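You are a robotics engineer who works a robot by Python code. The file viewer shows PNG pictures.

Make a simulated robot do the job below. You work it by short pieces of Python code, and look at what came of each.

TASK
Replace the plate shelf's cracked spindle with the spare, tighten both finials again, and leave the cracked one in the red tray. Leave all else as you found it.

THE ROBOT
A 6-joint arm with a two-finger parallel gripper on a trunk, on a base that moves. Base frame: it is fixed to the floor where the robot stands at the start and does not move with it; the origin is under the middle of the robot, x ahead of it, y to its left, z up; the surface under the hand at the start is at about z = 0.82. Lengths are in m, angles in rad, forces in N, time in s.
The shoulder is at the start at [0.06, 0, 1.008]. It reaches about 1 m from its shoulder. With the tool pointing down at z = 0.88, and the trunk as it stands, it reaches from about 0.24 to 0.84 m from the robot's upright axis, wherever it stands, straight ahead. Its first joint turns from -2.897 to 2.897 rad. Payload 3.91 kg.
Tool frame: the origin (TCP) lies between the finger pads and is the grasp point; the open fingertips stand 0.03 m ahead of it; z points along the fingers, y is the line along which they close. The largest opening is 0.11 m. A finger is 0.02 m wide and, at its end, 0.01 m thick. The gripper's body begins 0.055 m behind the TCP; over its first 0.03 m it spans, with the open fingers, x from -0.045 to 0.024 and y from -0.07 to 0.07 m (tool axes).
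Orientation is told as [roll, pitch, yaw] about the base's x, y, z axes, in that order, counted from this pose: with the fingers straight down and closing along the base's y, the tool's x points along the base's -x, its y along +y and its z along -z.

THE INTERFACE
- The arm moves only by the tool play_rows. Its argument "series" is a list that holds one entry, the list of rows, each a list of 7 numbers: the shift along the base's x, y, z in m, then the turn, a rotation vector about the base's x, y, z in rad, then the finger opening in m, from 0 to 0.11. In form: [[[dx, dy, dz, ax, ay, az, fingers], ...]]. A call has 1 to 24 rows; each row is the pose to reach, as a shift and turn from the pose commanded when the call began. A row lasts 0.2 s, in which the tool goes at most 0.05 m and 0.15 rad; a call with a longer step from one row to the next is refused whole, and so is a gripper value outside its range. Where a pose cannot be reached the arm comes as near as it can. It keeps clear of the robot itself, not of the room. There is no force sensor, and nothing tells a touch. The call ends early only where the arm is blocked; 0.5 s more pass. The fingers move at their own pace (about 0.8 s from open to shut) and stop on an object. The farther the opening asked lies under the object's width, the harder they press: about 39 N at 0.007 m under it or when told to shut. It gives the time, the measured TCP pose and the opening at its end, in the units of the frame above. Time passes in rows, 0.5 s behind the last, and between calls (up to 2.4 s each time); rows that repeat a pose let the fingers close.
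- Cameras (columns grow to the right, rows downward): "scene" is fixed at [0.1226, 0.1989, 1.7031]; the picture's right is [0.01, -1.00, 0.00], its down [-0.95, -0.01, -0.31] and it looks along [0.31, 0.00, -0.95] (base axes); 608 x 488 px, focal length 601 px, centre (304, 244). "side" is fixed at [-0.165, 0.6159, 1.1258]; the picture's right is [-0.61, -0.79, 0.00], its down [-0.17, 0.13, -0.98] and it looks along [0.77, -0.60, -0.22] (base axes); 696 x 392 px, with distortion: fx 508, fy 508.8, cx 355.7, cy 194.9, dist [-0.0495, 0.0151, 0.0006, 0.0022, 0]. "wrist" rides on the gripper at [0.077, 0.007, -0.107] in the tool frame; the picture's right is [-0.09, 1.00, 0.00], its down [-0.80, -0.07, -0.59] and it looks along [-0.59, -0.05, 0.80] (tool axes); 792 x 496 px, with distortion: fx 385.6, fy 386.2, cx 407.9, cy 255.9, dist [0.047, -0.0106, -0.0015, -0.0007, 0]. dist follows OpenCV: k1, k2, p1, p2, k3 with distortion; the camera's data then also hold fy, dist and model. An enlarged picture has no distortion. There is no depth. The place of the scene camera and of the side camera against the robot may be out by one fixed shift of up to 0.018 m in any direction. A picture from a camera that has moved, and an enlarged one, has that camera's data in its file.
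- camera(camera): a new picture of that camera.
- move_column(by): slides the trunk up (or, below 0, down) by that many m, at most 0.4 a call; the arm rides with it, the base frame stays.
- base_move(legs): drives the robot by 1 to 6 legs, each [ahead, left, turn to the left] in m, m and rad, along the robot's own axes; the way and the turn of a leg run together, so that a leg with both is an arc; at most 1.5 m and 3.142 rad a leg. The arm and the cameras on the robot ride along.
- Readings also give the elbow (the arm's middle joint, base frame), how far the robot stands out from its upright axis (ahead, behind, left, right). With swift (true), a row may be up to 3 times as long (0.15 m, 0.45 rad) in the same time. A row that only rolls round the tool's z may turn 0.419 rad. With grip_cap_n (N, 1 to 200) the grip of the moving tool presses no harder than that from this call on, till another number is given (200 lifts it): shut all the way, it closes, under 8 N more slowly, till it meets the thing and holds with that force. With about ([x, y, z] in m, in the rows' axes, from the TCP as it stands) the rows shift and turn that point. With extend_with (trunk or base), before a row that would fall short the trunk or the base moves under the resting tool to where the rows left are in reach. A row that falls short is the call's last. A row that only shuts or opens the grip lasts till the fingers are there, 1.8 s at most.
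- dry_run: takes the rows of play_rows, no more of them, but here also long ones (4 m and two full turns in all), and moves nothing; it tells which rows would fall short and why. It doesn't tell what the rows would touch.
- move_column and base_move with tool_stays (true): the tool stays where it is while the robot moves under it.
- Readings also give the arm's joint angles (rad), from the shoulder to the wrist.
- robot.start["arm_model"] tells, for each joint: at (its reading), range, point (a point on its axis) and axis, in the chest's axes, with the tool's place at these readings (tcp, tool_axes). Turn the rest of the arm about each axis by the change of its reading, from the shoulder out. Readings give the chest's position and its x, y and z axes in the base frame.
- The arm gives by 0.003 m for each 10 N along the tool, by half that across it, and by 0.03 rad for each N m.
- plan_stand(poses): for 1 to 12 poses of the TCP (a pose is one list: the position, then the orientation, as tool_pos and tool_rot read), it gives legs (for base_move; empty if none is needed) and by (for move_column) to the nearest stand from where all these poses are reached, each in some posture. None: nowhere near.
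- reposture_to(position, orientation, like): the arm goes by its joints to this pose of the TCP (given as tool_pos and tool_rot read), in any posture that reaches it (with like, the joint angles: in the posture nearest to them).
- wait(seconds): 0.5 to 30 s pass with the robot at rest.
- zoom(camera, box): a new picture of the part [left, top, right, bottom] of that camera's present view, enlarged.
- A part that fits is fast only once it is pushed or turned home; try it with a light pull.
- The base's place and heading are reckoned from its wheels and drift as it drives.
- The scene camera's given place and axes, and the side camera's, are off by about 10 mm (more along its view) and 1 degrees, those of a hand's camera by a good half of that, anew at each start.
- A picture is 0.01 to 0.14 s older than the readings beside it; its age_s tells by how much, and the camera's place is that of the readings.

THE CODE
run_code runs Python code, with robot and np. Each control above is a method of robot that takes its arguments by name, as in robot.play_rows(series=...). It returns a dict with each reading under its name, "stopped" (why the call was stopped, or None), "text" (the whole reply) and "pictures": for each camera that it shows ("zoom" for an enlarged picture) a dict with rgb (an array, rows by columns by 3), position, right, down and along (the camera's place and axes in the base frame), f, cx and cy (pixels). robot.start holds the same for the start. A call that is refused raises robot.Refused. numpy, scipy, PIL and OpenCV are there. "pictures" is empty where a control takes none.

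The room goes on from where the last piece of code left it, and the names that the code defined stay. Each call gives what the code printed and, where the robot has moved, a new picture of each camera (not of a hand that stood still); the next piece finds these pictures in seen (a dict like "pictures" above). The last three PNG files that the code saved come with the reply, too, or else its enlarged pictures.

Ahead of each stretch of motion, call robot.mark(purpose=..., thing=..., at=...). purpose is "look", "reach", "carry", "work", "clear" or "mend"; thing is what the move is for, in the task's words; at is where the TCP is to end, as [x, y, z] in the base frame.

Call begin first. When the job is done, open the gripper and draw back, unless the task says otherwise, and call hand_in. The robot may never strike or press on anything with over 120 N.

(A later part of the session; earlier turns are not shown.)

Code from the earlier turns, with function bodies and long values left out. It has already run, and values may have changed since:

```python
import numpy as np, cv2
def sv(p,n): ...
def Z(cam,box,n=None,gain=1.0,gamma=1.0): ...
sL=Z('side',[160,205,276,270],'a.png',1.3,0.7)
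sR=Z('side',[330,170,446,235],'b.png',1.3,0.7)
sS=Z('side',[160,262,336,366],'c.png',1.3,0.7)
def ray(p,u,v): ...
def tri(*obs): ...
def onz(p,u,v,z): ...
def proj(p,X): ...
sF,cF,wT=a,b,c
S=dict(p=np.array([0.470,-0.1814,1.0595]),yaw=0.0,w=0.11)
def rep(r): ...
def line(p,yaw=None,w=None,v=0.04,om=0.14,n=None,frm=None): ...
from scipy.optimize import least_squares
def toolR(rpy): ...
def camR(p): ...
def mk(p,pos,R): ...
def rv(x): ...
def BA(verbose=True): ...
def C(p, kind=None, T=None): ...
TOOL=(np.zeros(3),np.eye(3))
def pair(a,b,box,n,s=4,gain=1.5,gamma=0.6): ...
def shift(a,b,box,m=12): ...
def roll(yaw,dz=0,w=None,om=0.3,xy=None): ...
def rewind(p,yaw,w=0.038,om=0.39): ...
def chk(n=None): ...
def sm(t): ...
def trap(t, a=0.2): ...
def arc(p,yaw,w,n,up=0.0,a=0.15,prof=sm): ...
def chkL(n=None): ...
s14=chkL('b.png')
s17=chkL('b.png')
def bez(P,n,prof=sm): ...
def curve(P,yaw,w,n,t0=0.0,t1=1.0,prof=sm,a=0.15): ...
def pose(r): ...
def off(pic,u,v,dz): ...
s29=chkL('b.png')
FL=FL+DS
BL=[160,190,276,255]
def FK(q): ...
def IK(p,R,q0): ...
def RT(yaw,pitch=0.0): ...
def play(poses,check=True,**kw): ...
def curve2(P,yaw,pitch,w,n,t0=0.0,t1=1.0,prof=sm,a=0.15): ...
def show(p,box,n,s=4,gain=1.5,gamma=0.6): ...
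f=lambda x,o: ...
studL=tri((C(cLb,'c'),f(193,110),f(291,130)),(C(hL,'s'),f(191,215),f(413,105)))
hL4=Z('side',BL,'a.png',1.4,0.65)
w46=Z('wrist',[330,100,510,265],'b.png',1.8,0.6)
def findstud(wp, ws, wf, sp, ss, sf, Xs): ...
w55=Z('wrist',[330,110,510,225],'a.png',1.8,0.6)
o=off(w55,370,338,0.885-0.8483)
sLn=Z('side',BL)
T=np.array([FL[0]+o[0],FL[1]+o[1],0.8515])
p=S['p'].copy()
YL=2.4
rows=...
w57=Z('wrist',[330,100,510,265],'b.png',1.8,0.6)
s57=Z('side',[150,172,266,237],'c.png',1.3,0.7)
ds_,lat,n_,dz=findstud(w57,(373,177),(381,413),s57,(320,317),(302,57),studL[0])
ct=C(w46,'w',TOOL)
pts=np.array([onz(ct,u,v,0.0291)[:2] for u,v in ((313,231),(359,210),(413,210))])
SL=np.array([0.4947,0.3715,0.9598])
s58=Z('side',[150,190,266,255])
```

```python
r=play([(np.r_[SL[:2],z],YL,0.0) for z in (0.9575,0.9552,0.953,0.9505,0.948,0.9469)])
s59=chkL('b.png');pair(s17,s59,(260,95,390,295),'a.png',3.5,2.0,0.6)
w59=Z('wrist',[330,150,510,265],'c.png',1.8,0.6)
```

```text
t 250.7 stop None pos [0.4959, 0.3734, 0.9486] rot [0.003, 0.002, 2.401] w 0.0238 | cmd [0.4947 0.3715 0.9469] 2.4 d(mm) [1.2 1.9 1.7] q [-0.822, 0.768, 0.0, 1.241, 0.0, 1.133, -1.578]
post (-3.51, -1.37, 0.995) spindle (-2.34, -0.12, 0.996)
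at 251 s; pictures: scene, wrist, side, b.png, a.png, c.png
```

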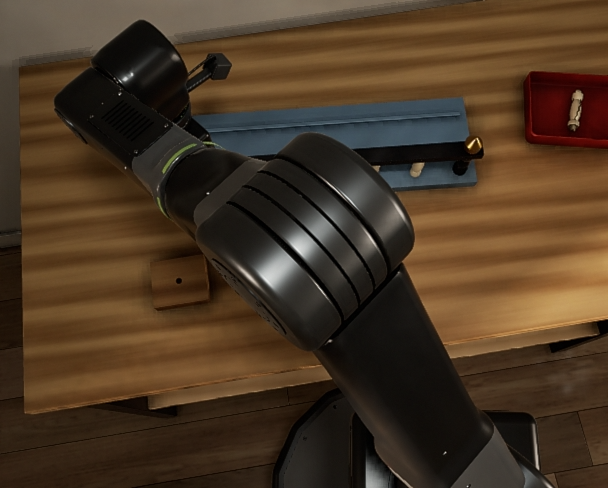

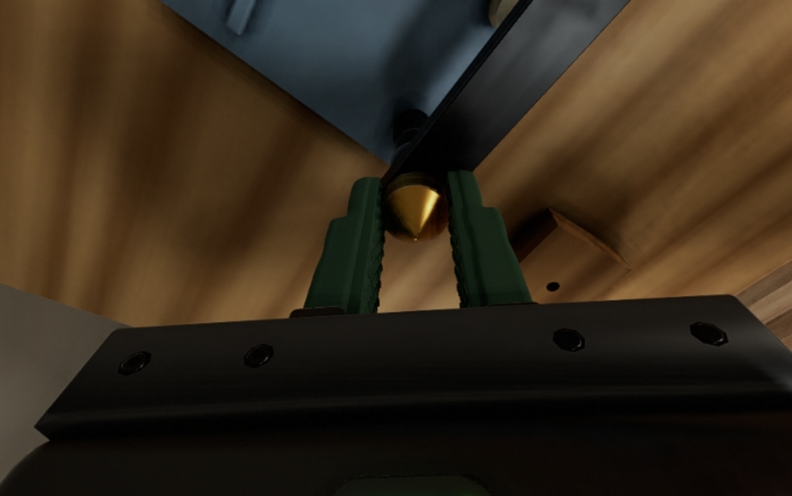

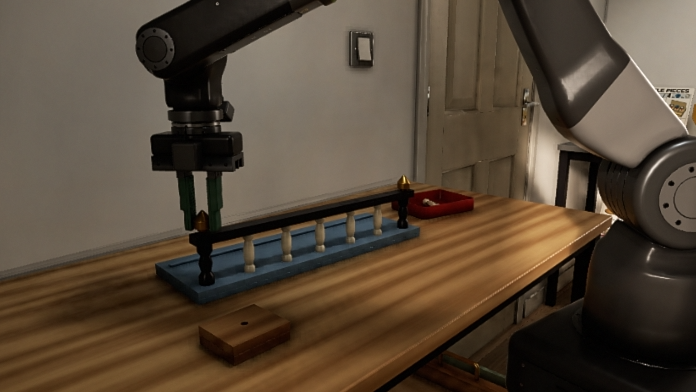

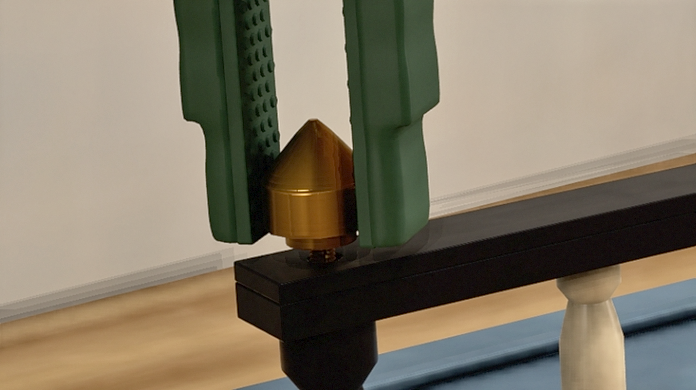

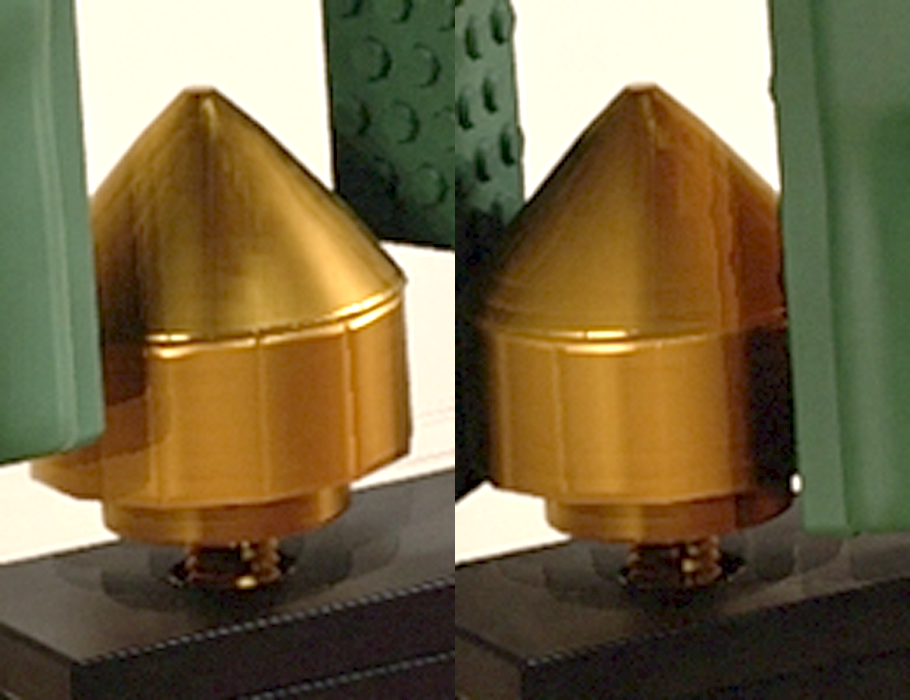

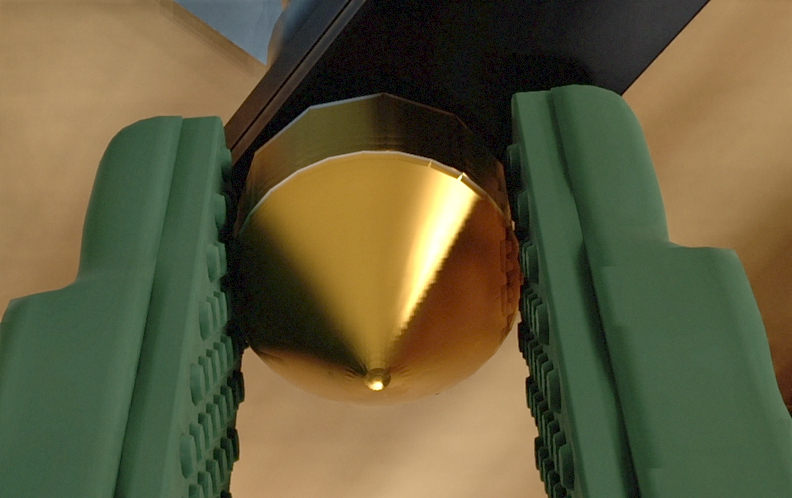

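```python
robot.mark(purpose='work',thing='left finial',at=[0.4943,0.372,0.9445])
e=np.array([-0.0007,0,0]);cen=S['p']+RT(YL)@e;print(cen)
ys=[YL-0.11]+list(np.linspace(YL-0.11,-2.12,15)[1:])
r=play([(cen-RT(y)@e+[0,0,-(YL-y)/6.283*0.001],y,0.0) for y in ys])
XY=cen[:2].copy()
def tipL(a):
    g=a['rgb'][100:160,308:326].astype(float).mean(axis=(1,2));return g
def chkL2(n=None):
    a=Z('side',[150,190,266,255],n,1.3,0.7)
    print('post',shift(s14,a,(280,335,390,369),15),'fin',shift(s14,a,(335,150,385,245),20))
    return a
for z in (0.9461,0.9455,0.9453):
    p=np.r_[XY,z]
    r=play(rewind(p,3.64)+[(p,3.64,0.0)])
    sa=chkL2()
    if not 0.021<r['width']<0.026: break
    r=play(roll(-2.12,-0.001,om=0.32))
    if not 0.021<r['width']<0.026: break
s60=chkL('b.png')
w60=Z('wrist',[330,150,510,265],'c.png',1.8,0.6)
pair(s14,sa,(260,100,400,300),'a.png',3)
```

```text
[0.49418382 0.37197282 0.9469    ]
t 254.2 stop None pos [0.4951, 0.373, 0.9474] rot [-0.001, 0.002, -2.12] w 0.0238 | cmd [0.4945 0.3726 0.9462] -2.12 d(mm) [0.6 0.4 1.2] q [-0.822, 0.768, 0.0, 1.243, 0.0, 1.127, 2.943]
t 258.5 stop None pos [0.4933, 0.3733, 0.9461] rot [0.002, 0.001, -2.638] w 0.0238 | cmd [0.4942 0.372  0.9461] 3.64 d(mm) [-0.9  1.3  0. ] q [-0.826, 0.768, 0.0, 1.248, -0.003, 1.124, -2.817]
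post (-5.77, 1.27, 0.998) fin (-6.11, -9.96, 0.981)
t 262.6 stop None pos [0.4939, 0.3723, 0.9447] rot [-0.003, 0.001, -2.121] w 0.0238 | cmd [0.4942 0.372  0.9451] -2.12 d(mm) [-0.3  0.3 -0.4] q [-0.822, 0.771, 0.0, 1.244, 0.002, 1.126, 2.944]
t 267.8 stop None pos [0.4933, 0.3738, 0.945] rot [-0.003, 0.001, -2.641] w 0.0233 | cmd [0.4942 0.372  0.9455] 3.64 d(mm) [-0.9  1.8 -0.5] q [-0.822, 0.768, 0.0, 1.246, 0.002, 1.122, -2.82]
post (-5.57, 1.08, 0.996) fin (-5.77, -6.22, 0.991)
t 271.9 stop None pos [0.4936, 0.374, 0.945] rot [0.001, 0.003, -2.111] w 0.0233 | cmd [0.4942 0.372  0.9445] -2.12 d(mm) [-0.6  2.   0.5] q [-0.824, 0.77, 0.0, 1.248, 0.0, 1.119, 2.936]
t 276.6 stop None pos [0.4955, 0.3726, 0.9461] rot [0.003, 0.0, -2.641] w 0.0237 | cmd [0.4942 0.372  0.9453] 3.64 d(mm) [1.3 0.6 0.8] q [-0.822, 0.77, 0.0, 1.246, -0.003, 1.126, -2.819]
post (-2.32, -0.3, 0.997) fin (-2.43, -4.01, 0.991)
t 280.6 stop None pos [0.4956, 0.3723, 0.9444] rot [0.003, 0.001, -2.118] w 0.0237 | cmd [0.4942 0.372  0.9443] -2.12 d(mm) [1.4 0.3 0.1] q [-0.822, 0.771, 0.0, 1.248, 0.0, 1.121, 2.939]
post (-2.13, -1.27, 0.998) spindle (-1.5, -0.26, 0.995)
at 281 s; pictures: scene, wrist, side, b.png, c.png, a.png
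```

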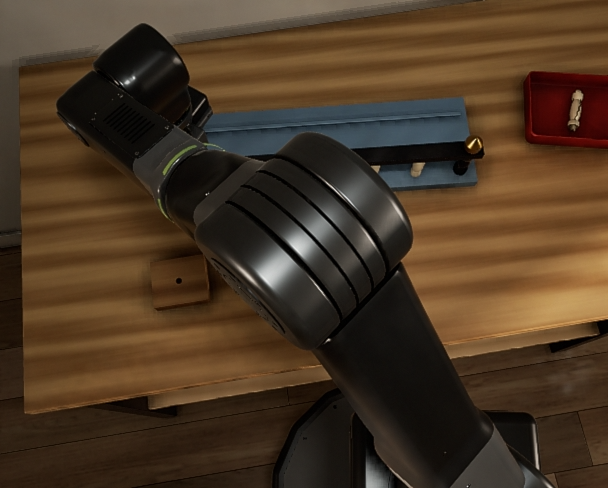

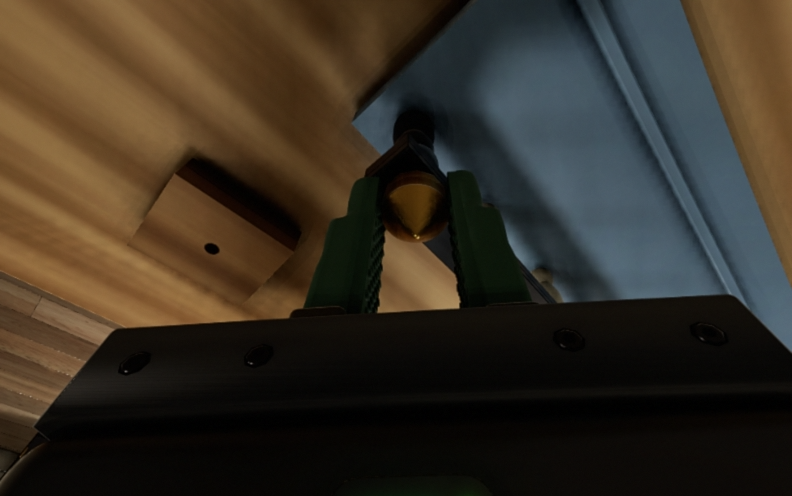

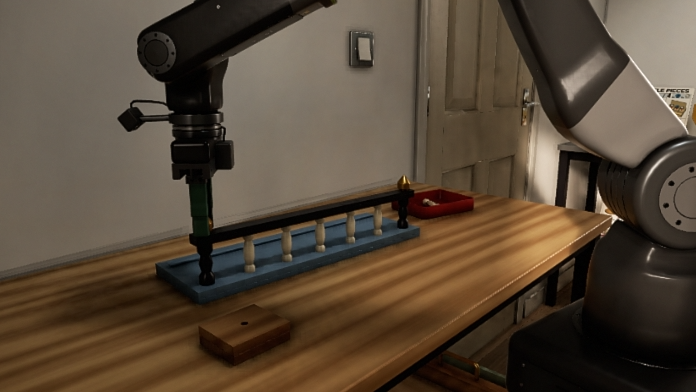

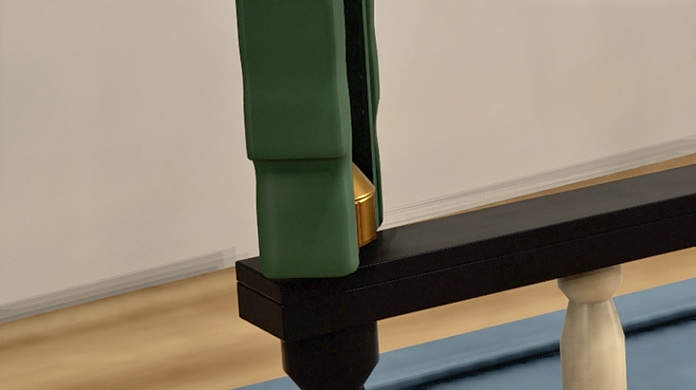

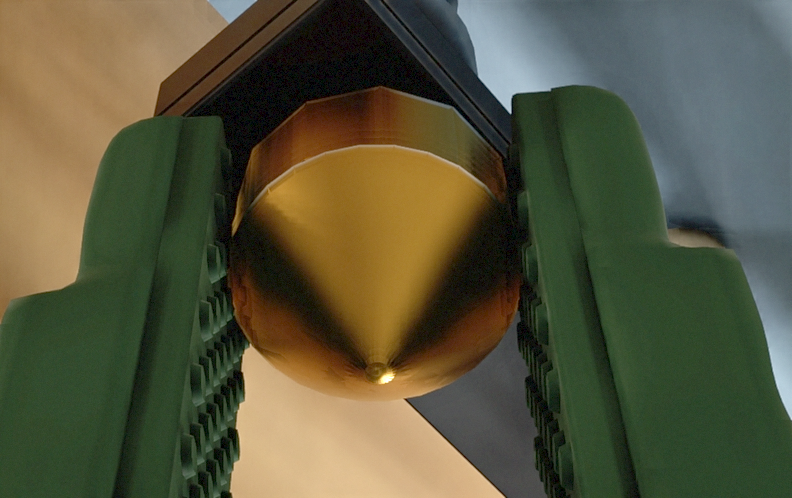

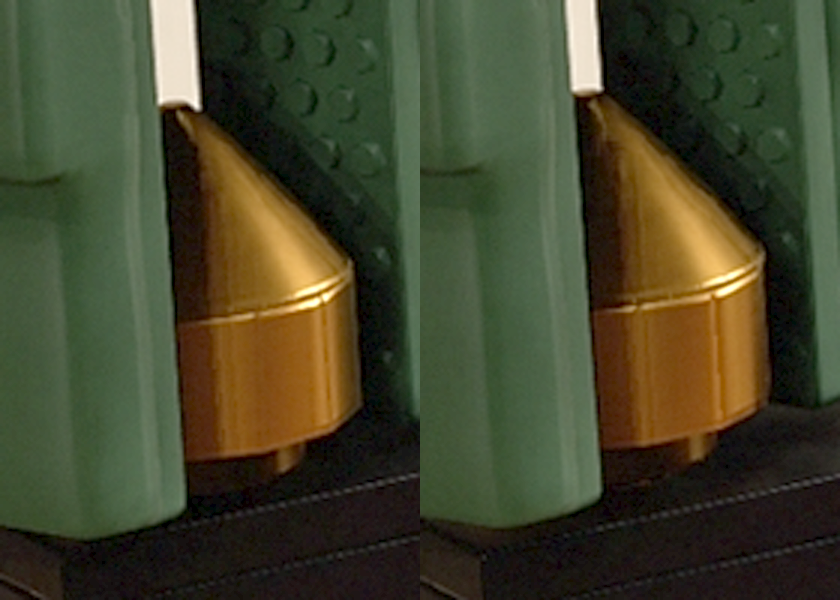

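```python
p=np.r_[XY,0.9448]
r=play(rewind(p,3.117)+[(p,3.117,0.0)])
wa=Z('wrist',[330,150,510,265])
p2=p+[0,0,-0.0006]
r=play(line(p2,-0.2,0.0,om=0.28)+line(p2,-1.55,0.0,om=0.14,frm=(p2,-0.2,0.0)))
wb=Z('wrist',[330,150,510,265]);s61=chkL('b.png')
pair(wa,wb,(200,50,560,400),'a.png',1.5,2.5)
```

```text
t 285.2 stop None pos [0.496, 0.3723, 0.9447] rot [-0.001, -0.002, 3.118] w 0.0233 | cmd [0.4942 0.372  0.9448] 3.117 d(mm) [ 1.8  0.3 -0.1] q [-0.82, 0.771, 0.0, 1.244, 0.003, 1.126, -2.3]
t 290.0 stop None pos [0.4958, 0.3721, 0.9442] rot [-0.004, -0.003, -1.539] w 0.0234 | cmd [0.4942 0.372  0.9442] -1.55 d(mm) [1.6 0.1 0. ] q [-0.82, 0.773, 0.0, 1.244, 0.002, 1.127, 2.36]
post (-1.59, -1.64, 0.996) spindle (-1.1, -0.24, 0.996)
at 290 s; pictures: scene, wrist, side, b.png, a.png
```

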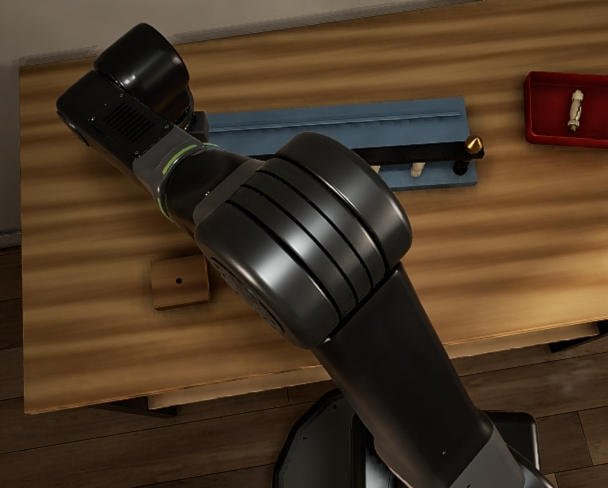

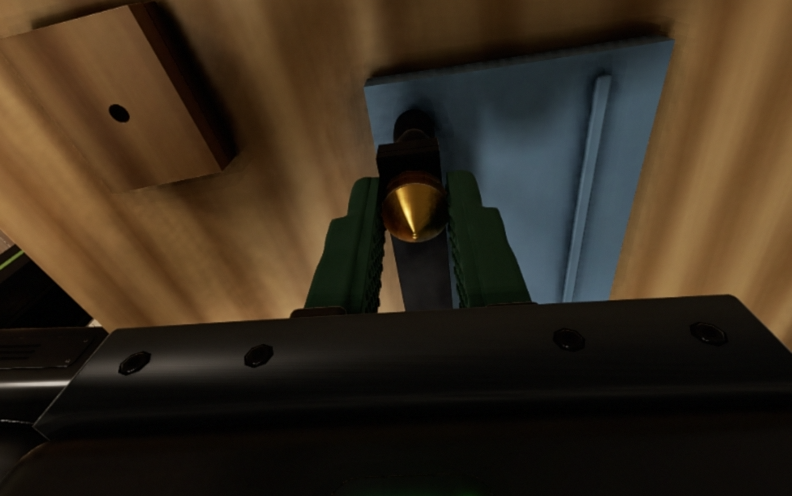

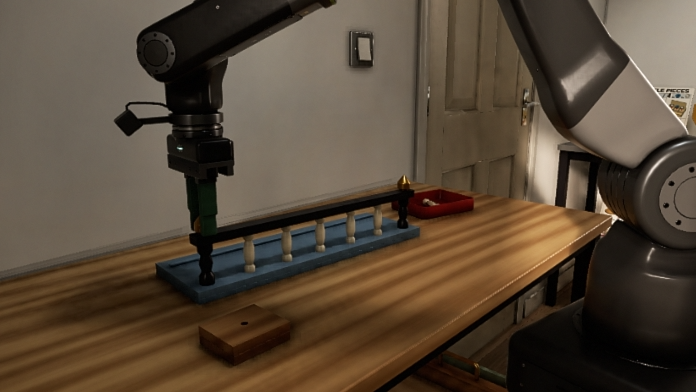

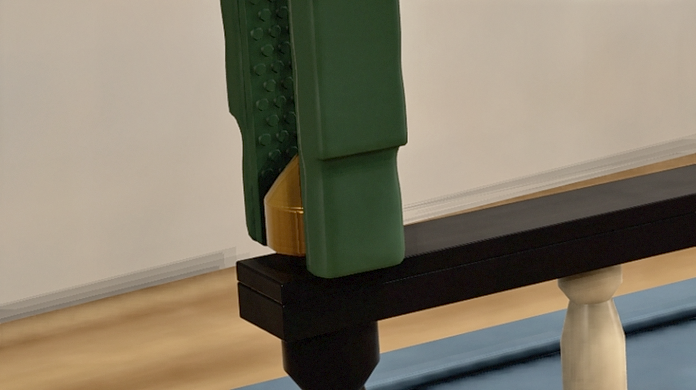

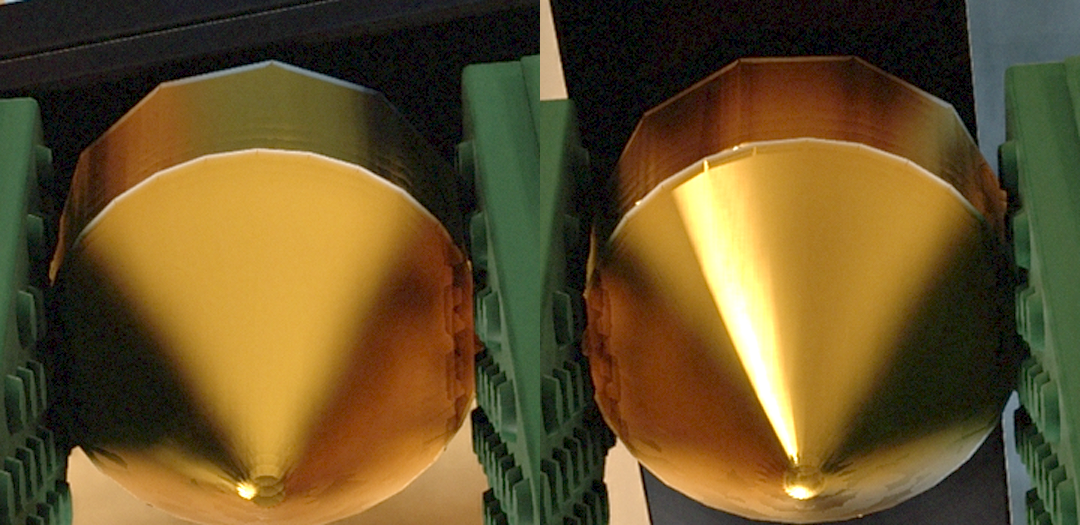

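```python
r=play(line(S['p'],S['yaw']-0.35,0.0,om=0.13))
wc=Z('wrist',[330,150,510,265]);s62=chkL()
pair(wb,wc,(200,50,560,400),'a.png',1.5,2.5)
```

```text
t 290.9 stop None pos [0.4957, 0.3725, 0.9443] rot [0.0, 0.002, -1.894] w 0.0241 | cmd [0.4942 0.372  0.9442] -1.9 d(mm) [1.5 0.5 0.1] q [-0.822, 0.77, 0.0, 1.248, 0.002, 1.121, 2.717]
post (-1.6, -1.63, 0.996) spindle (-1.11, -0.25, 0.996)
at 291 s; pictures: scene, wrist, side, a.png
```

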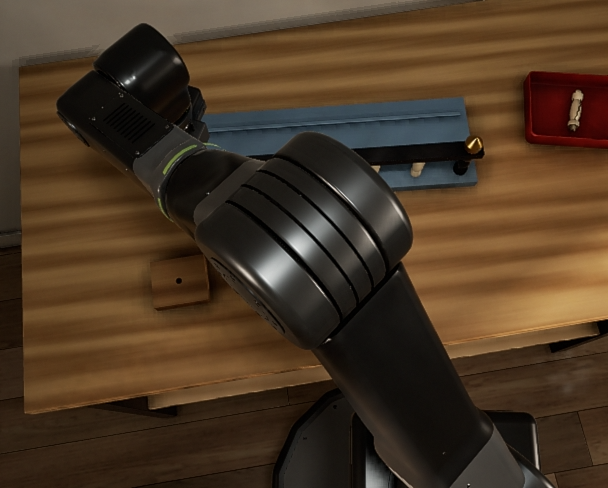

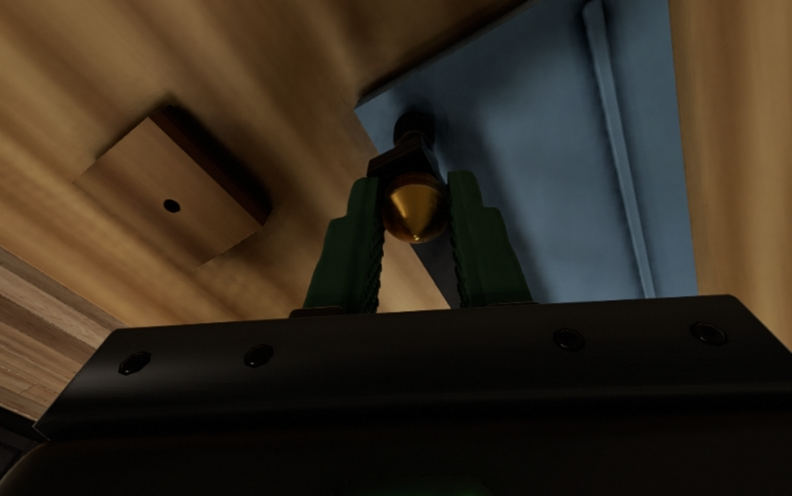

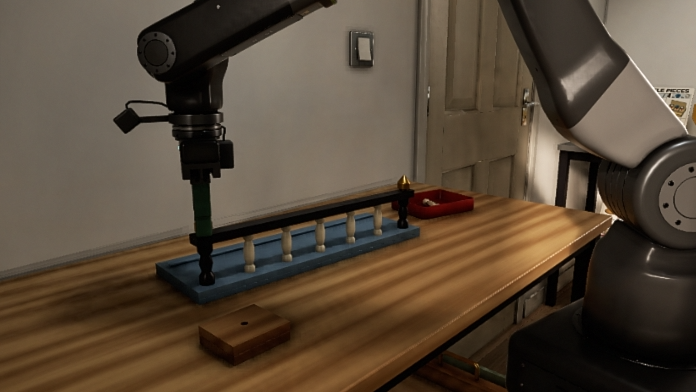

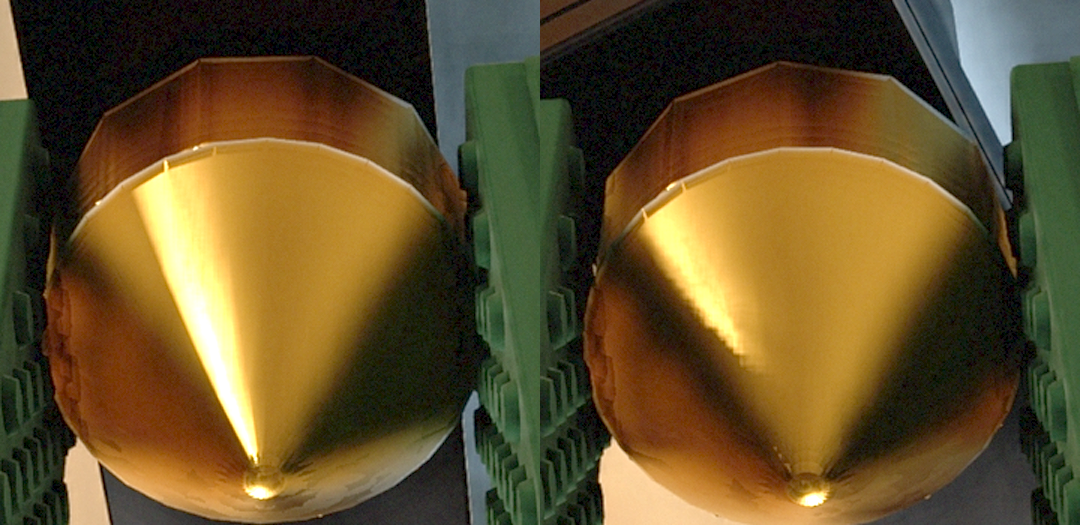

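```python
robot.mark(purpose='clear',thing='left finial',at=[0.40,0.37,1.07])
p=S['p'].copy();y=S['yaw']
rows=[(p,y,0.045)]+curve([p+[0,0,0.09],p+[0,0,0.12],[0.40,0.37,1.07]],-1.3,0.045,9,t0=0.25,prof=lambda t:trap(t,0.35))
rows=[(q[0],q[1],0.045 if q[0][2]<0.98 else 0.11) for q in rows]
r=play(rows)
fA=Z('side',[150,160,490,350],'a.png',1.3,0.7)
fL=Z('side',[160,205,276,270]);fR=Z('side',[330,170,446,235],'c.png',1.3,0.7)
pair(sL,fL,(165,35,345,275),'b.png',3,2.0,0.6)
print('L post',shift(sL,fL,(225,290,335,377)),'L rail',shift(sL,fL,(165,165,230,255)),'L fin',shift(sL,fL,(200,40,330,160)))
print('R post',shift(sR,fR,(395,200,480,355)),'R rail',shift(sR,fR,(470,110,520,170)),'R fin',shift(sR,fR,(398,22,488,112)))
fS=Z('side',[160,262,336,366]);print('block',shift(sS,fS,(160,245,520,377)))
fT=Z('scene',[507,60,608,170]);print('tray',shift(cF,fT,(220,35,330,380)))
```

```text
t 293.8 stop None pos [0.4009, 0.3698, 1.0695] rot [0.003, -0.002, -1.297] w 0.1102 | cmd [0.4  0.37 1.07] -1.3 d(mm) [ 0.9 -0.2 -0.5] q [-0.955, 0.494, 0.0, 1.323, -0.003, 1.323, 2.251]
L post (-3.07, -0.66, 0.999) L rail (-1.0, -0.03, 0.998) L fin (-3.17, -0.55, 0.99)
R post (0.22, 0.13, 0.962) R rail (2.13, 0.29, 0.995) R fin (0.08, 0.39, 0.995)
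block (-1.4, 0.21, 0.958)
tray (1.85, -2.37, 0.904)
at 294 s; pictures: scene, wrist, side, a.png, c.png, b.png
```

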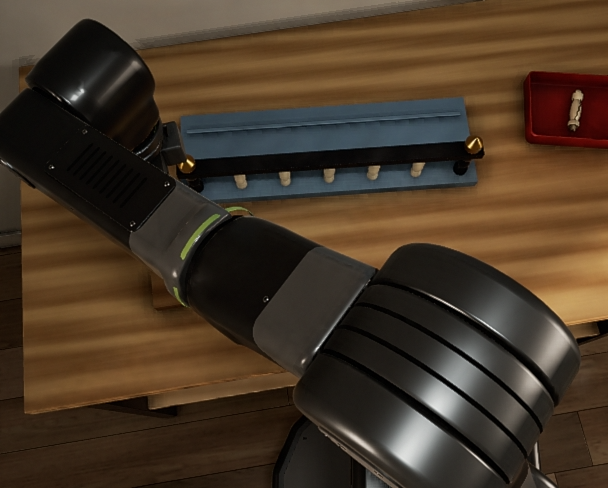

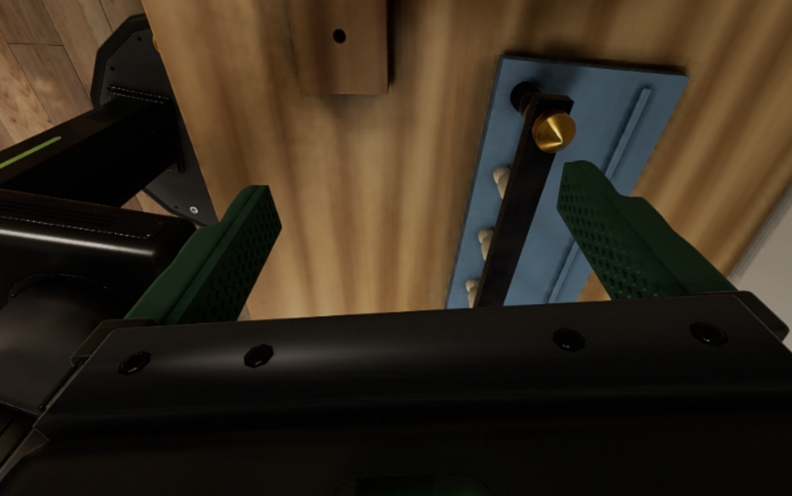

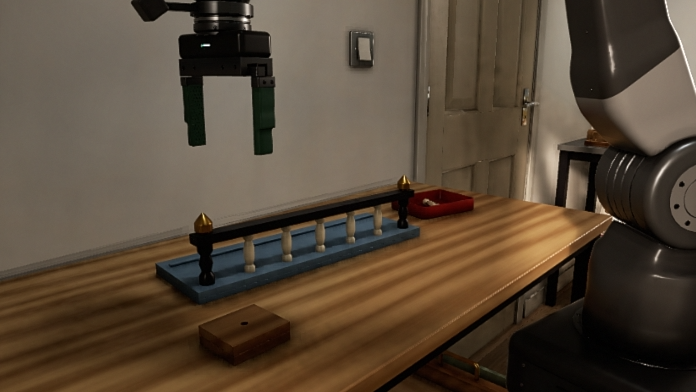

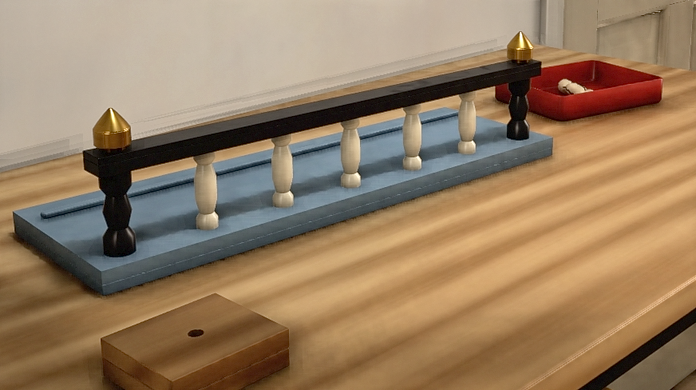

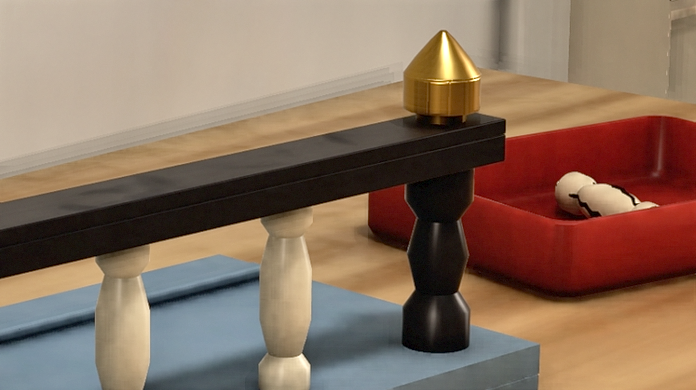

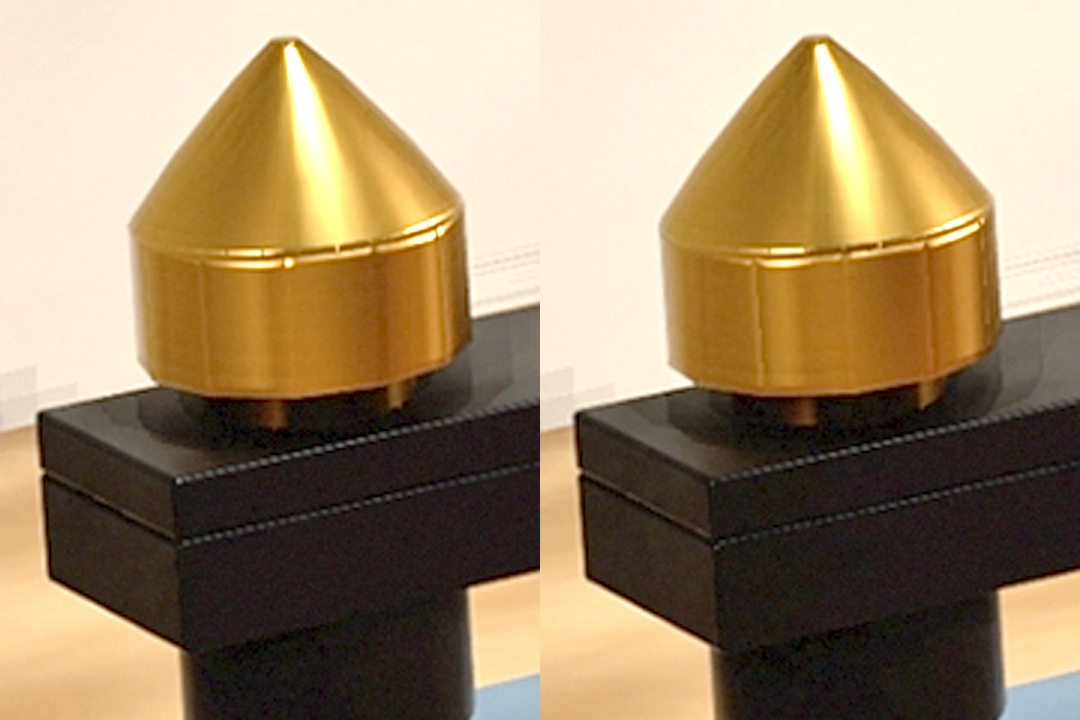

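Request:
hand_in()

```text
Handed in.
```

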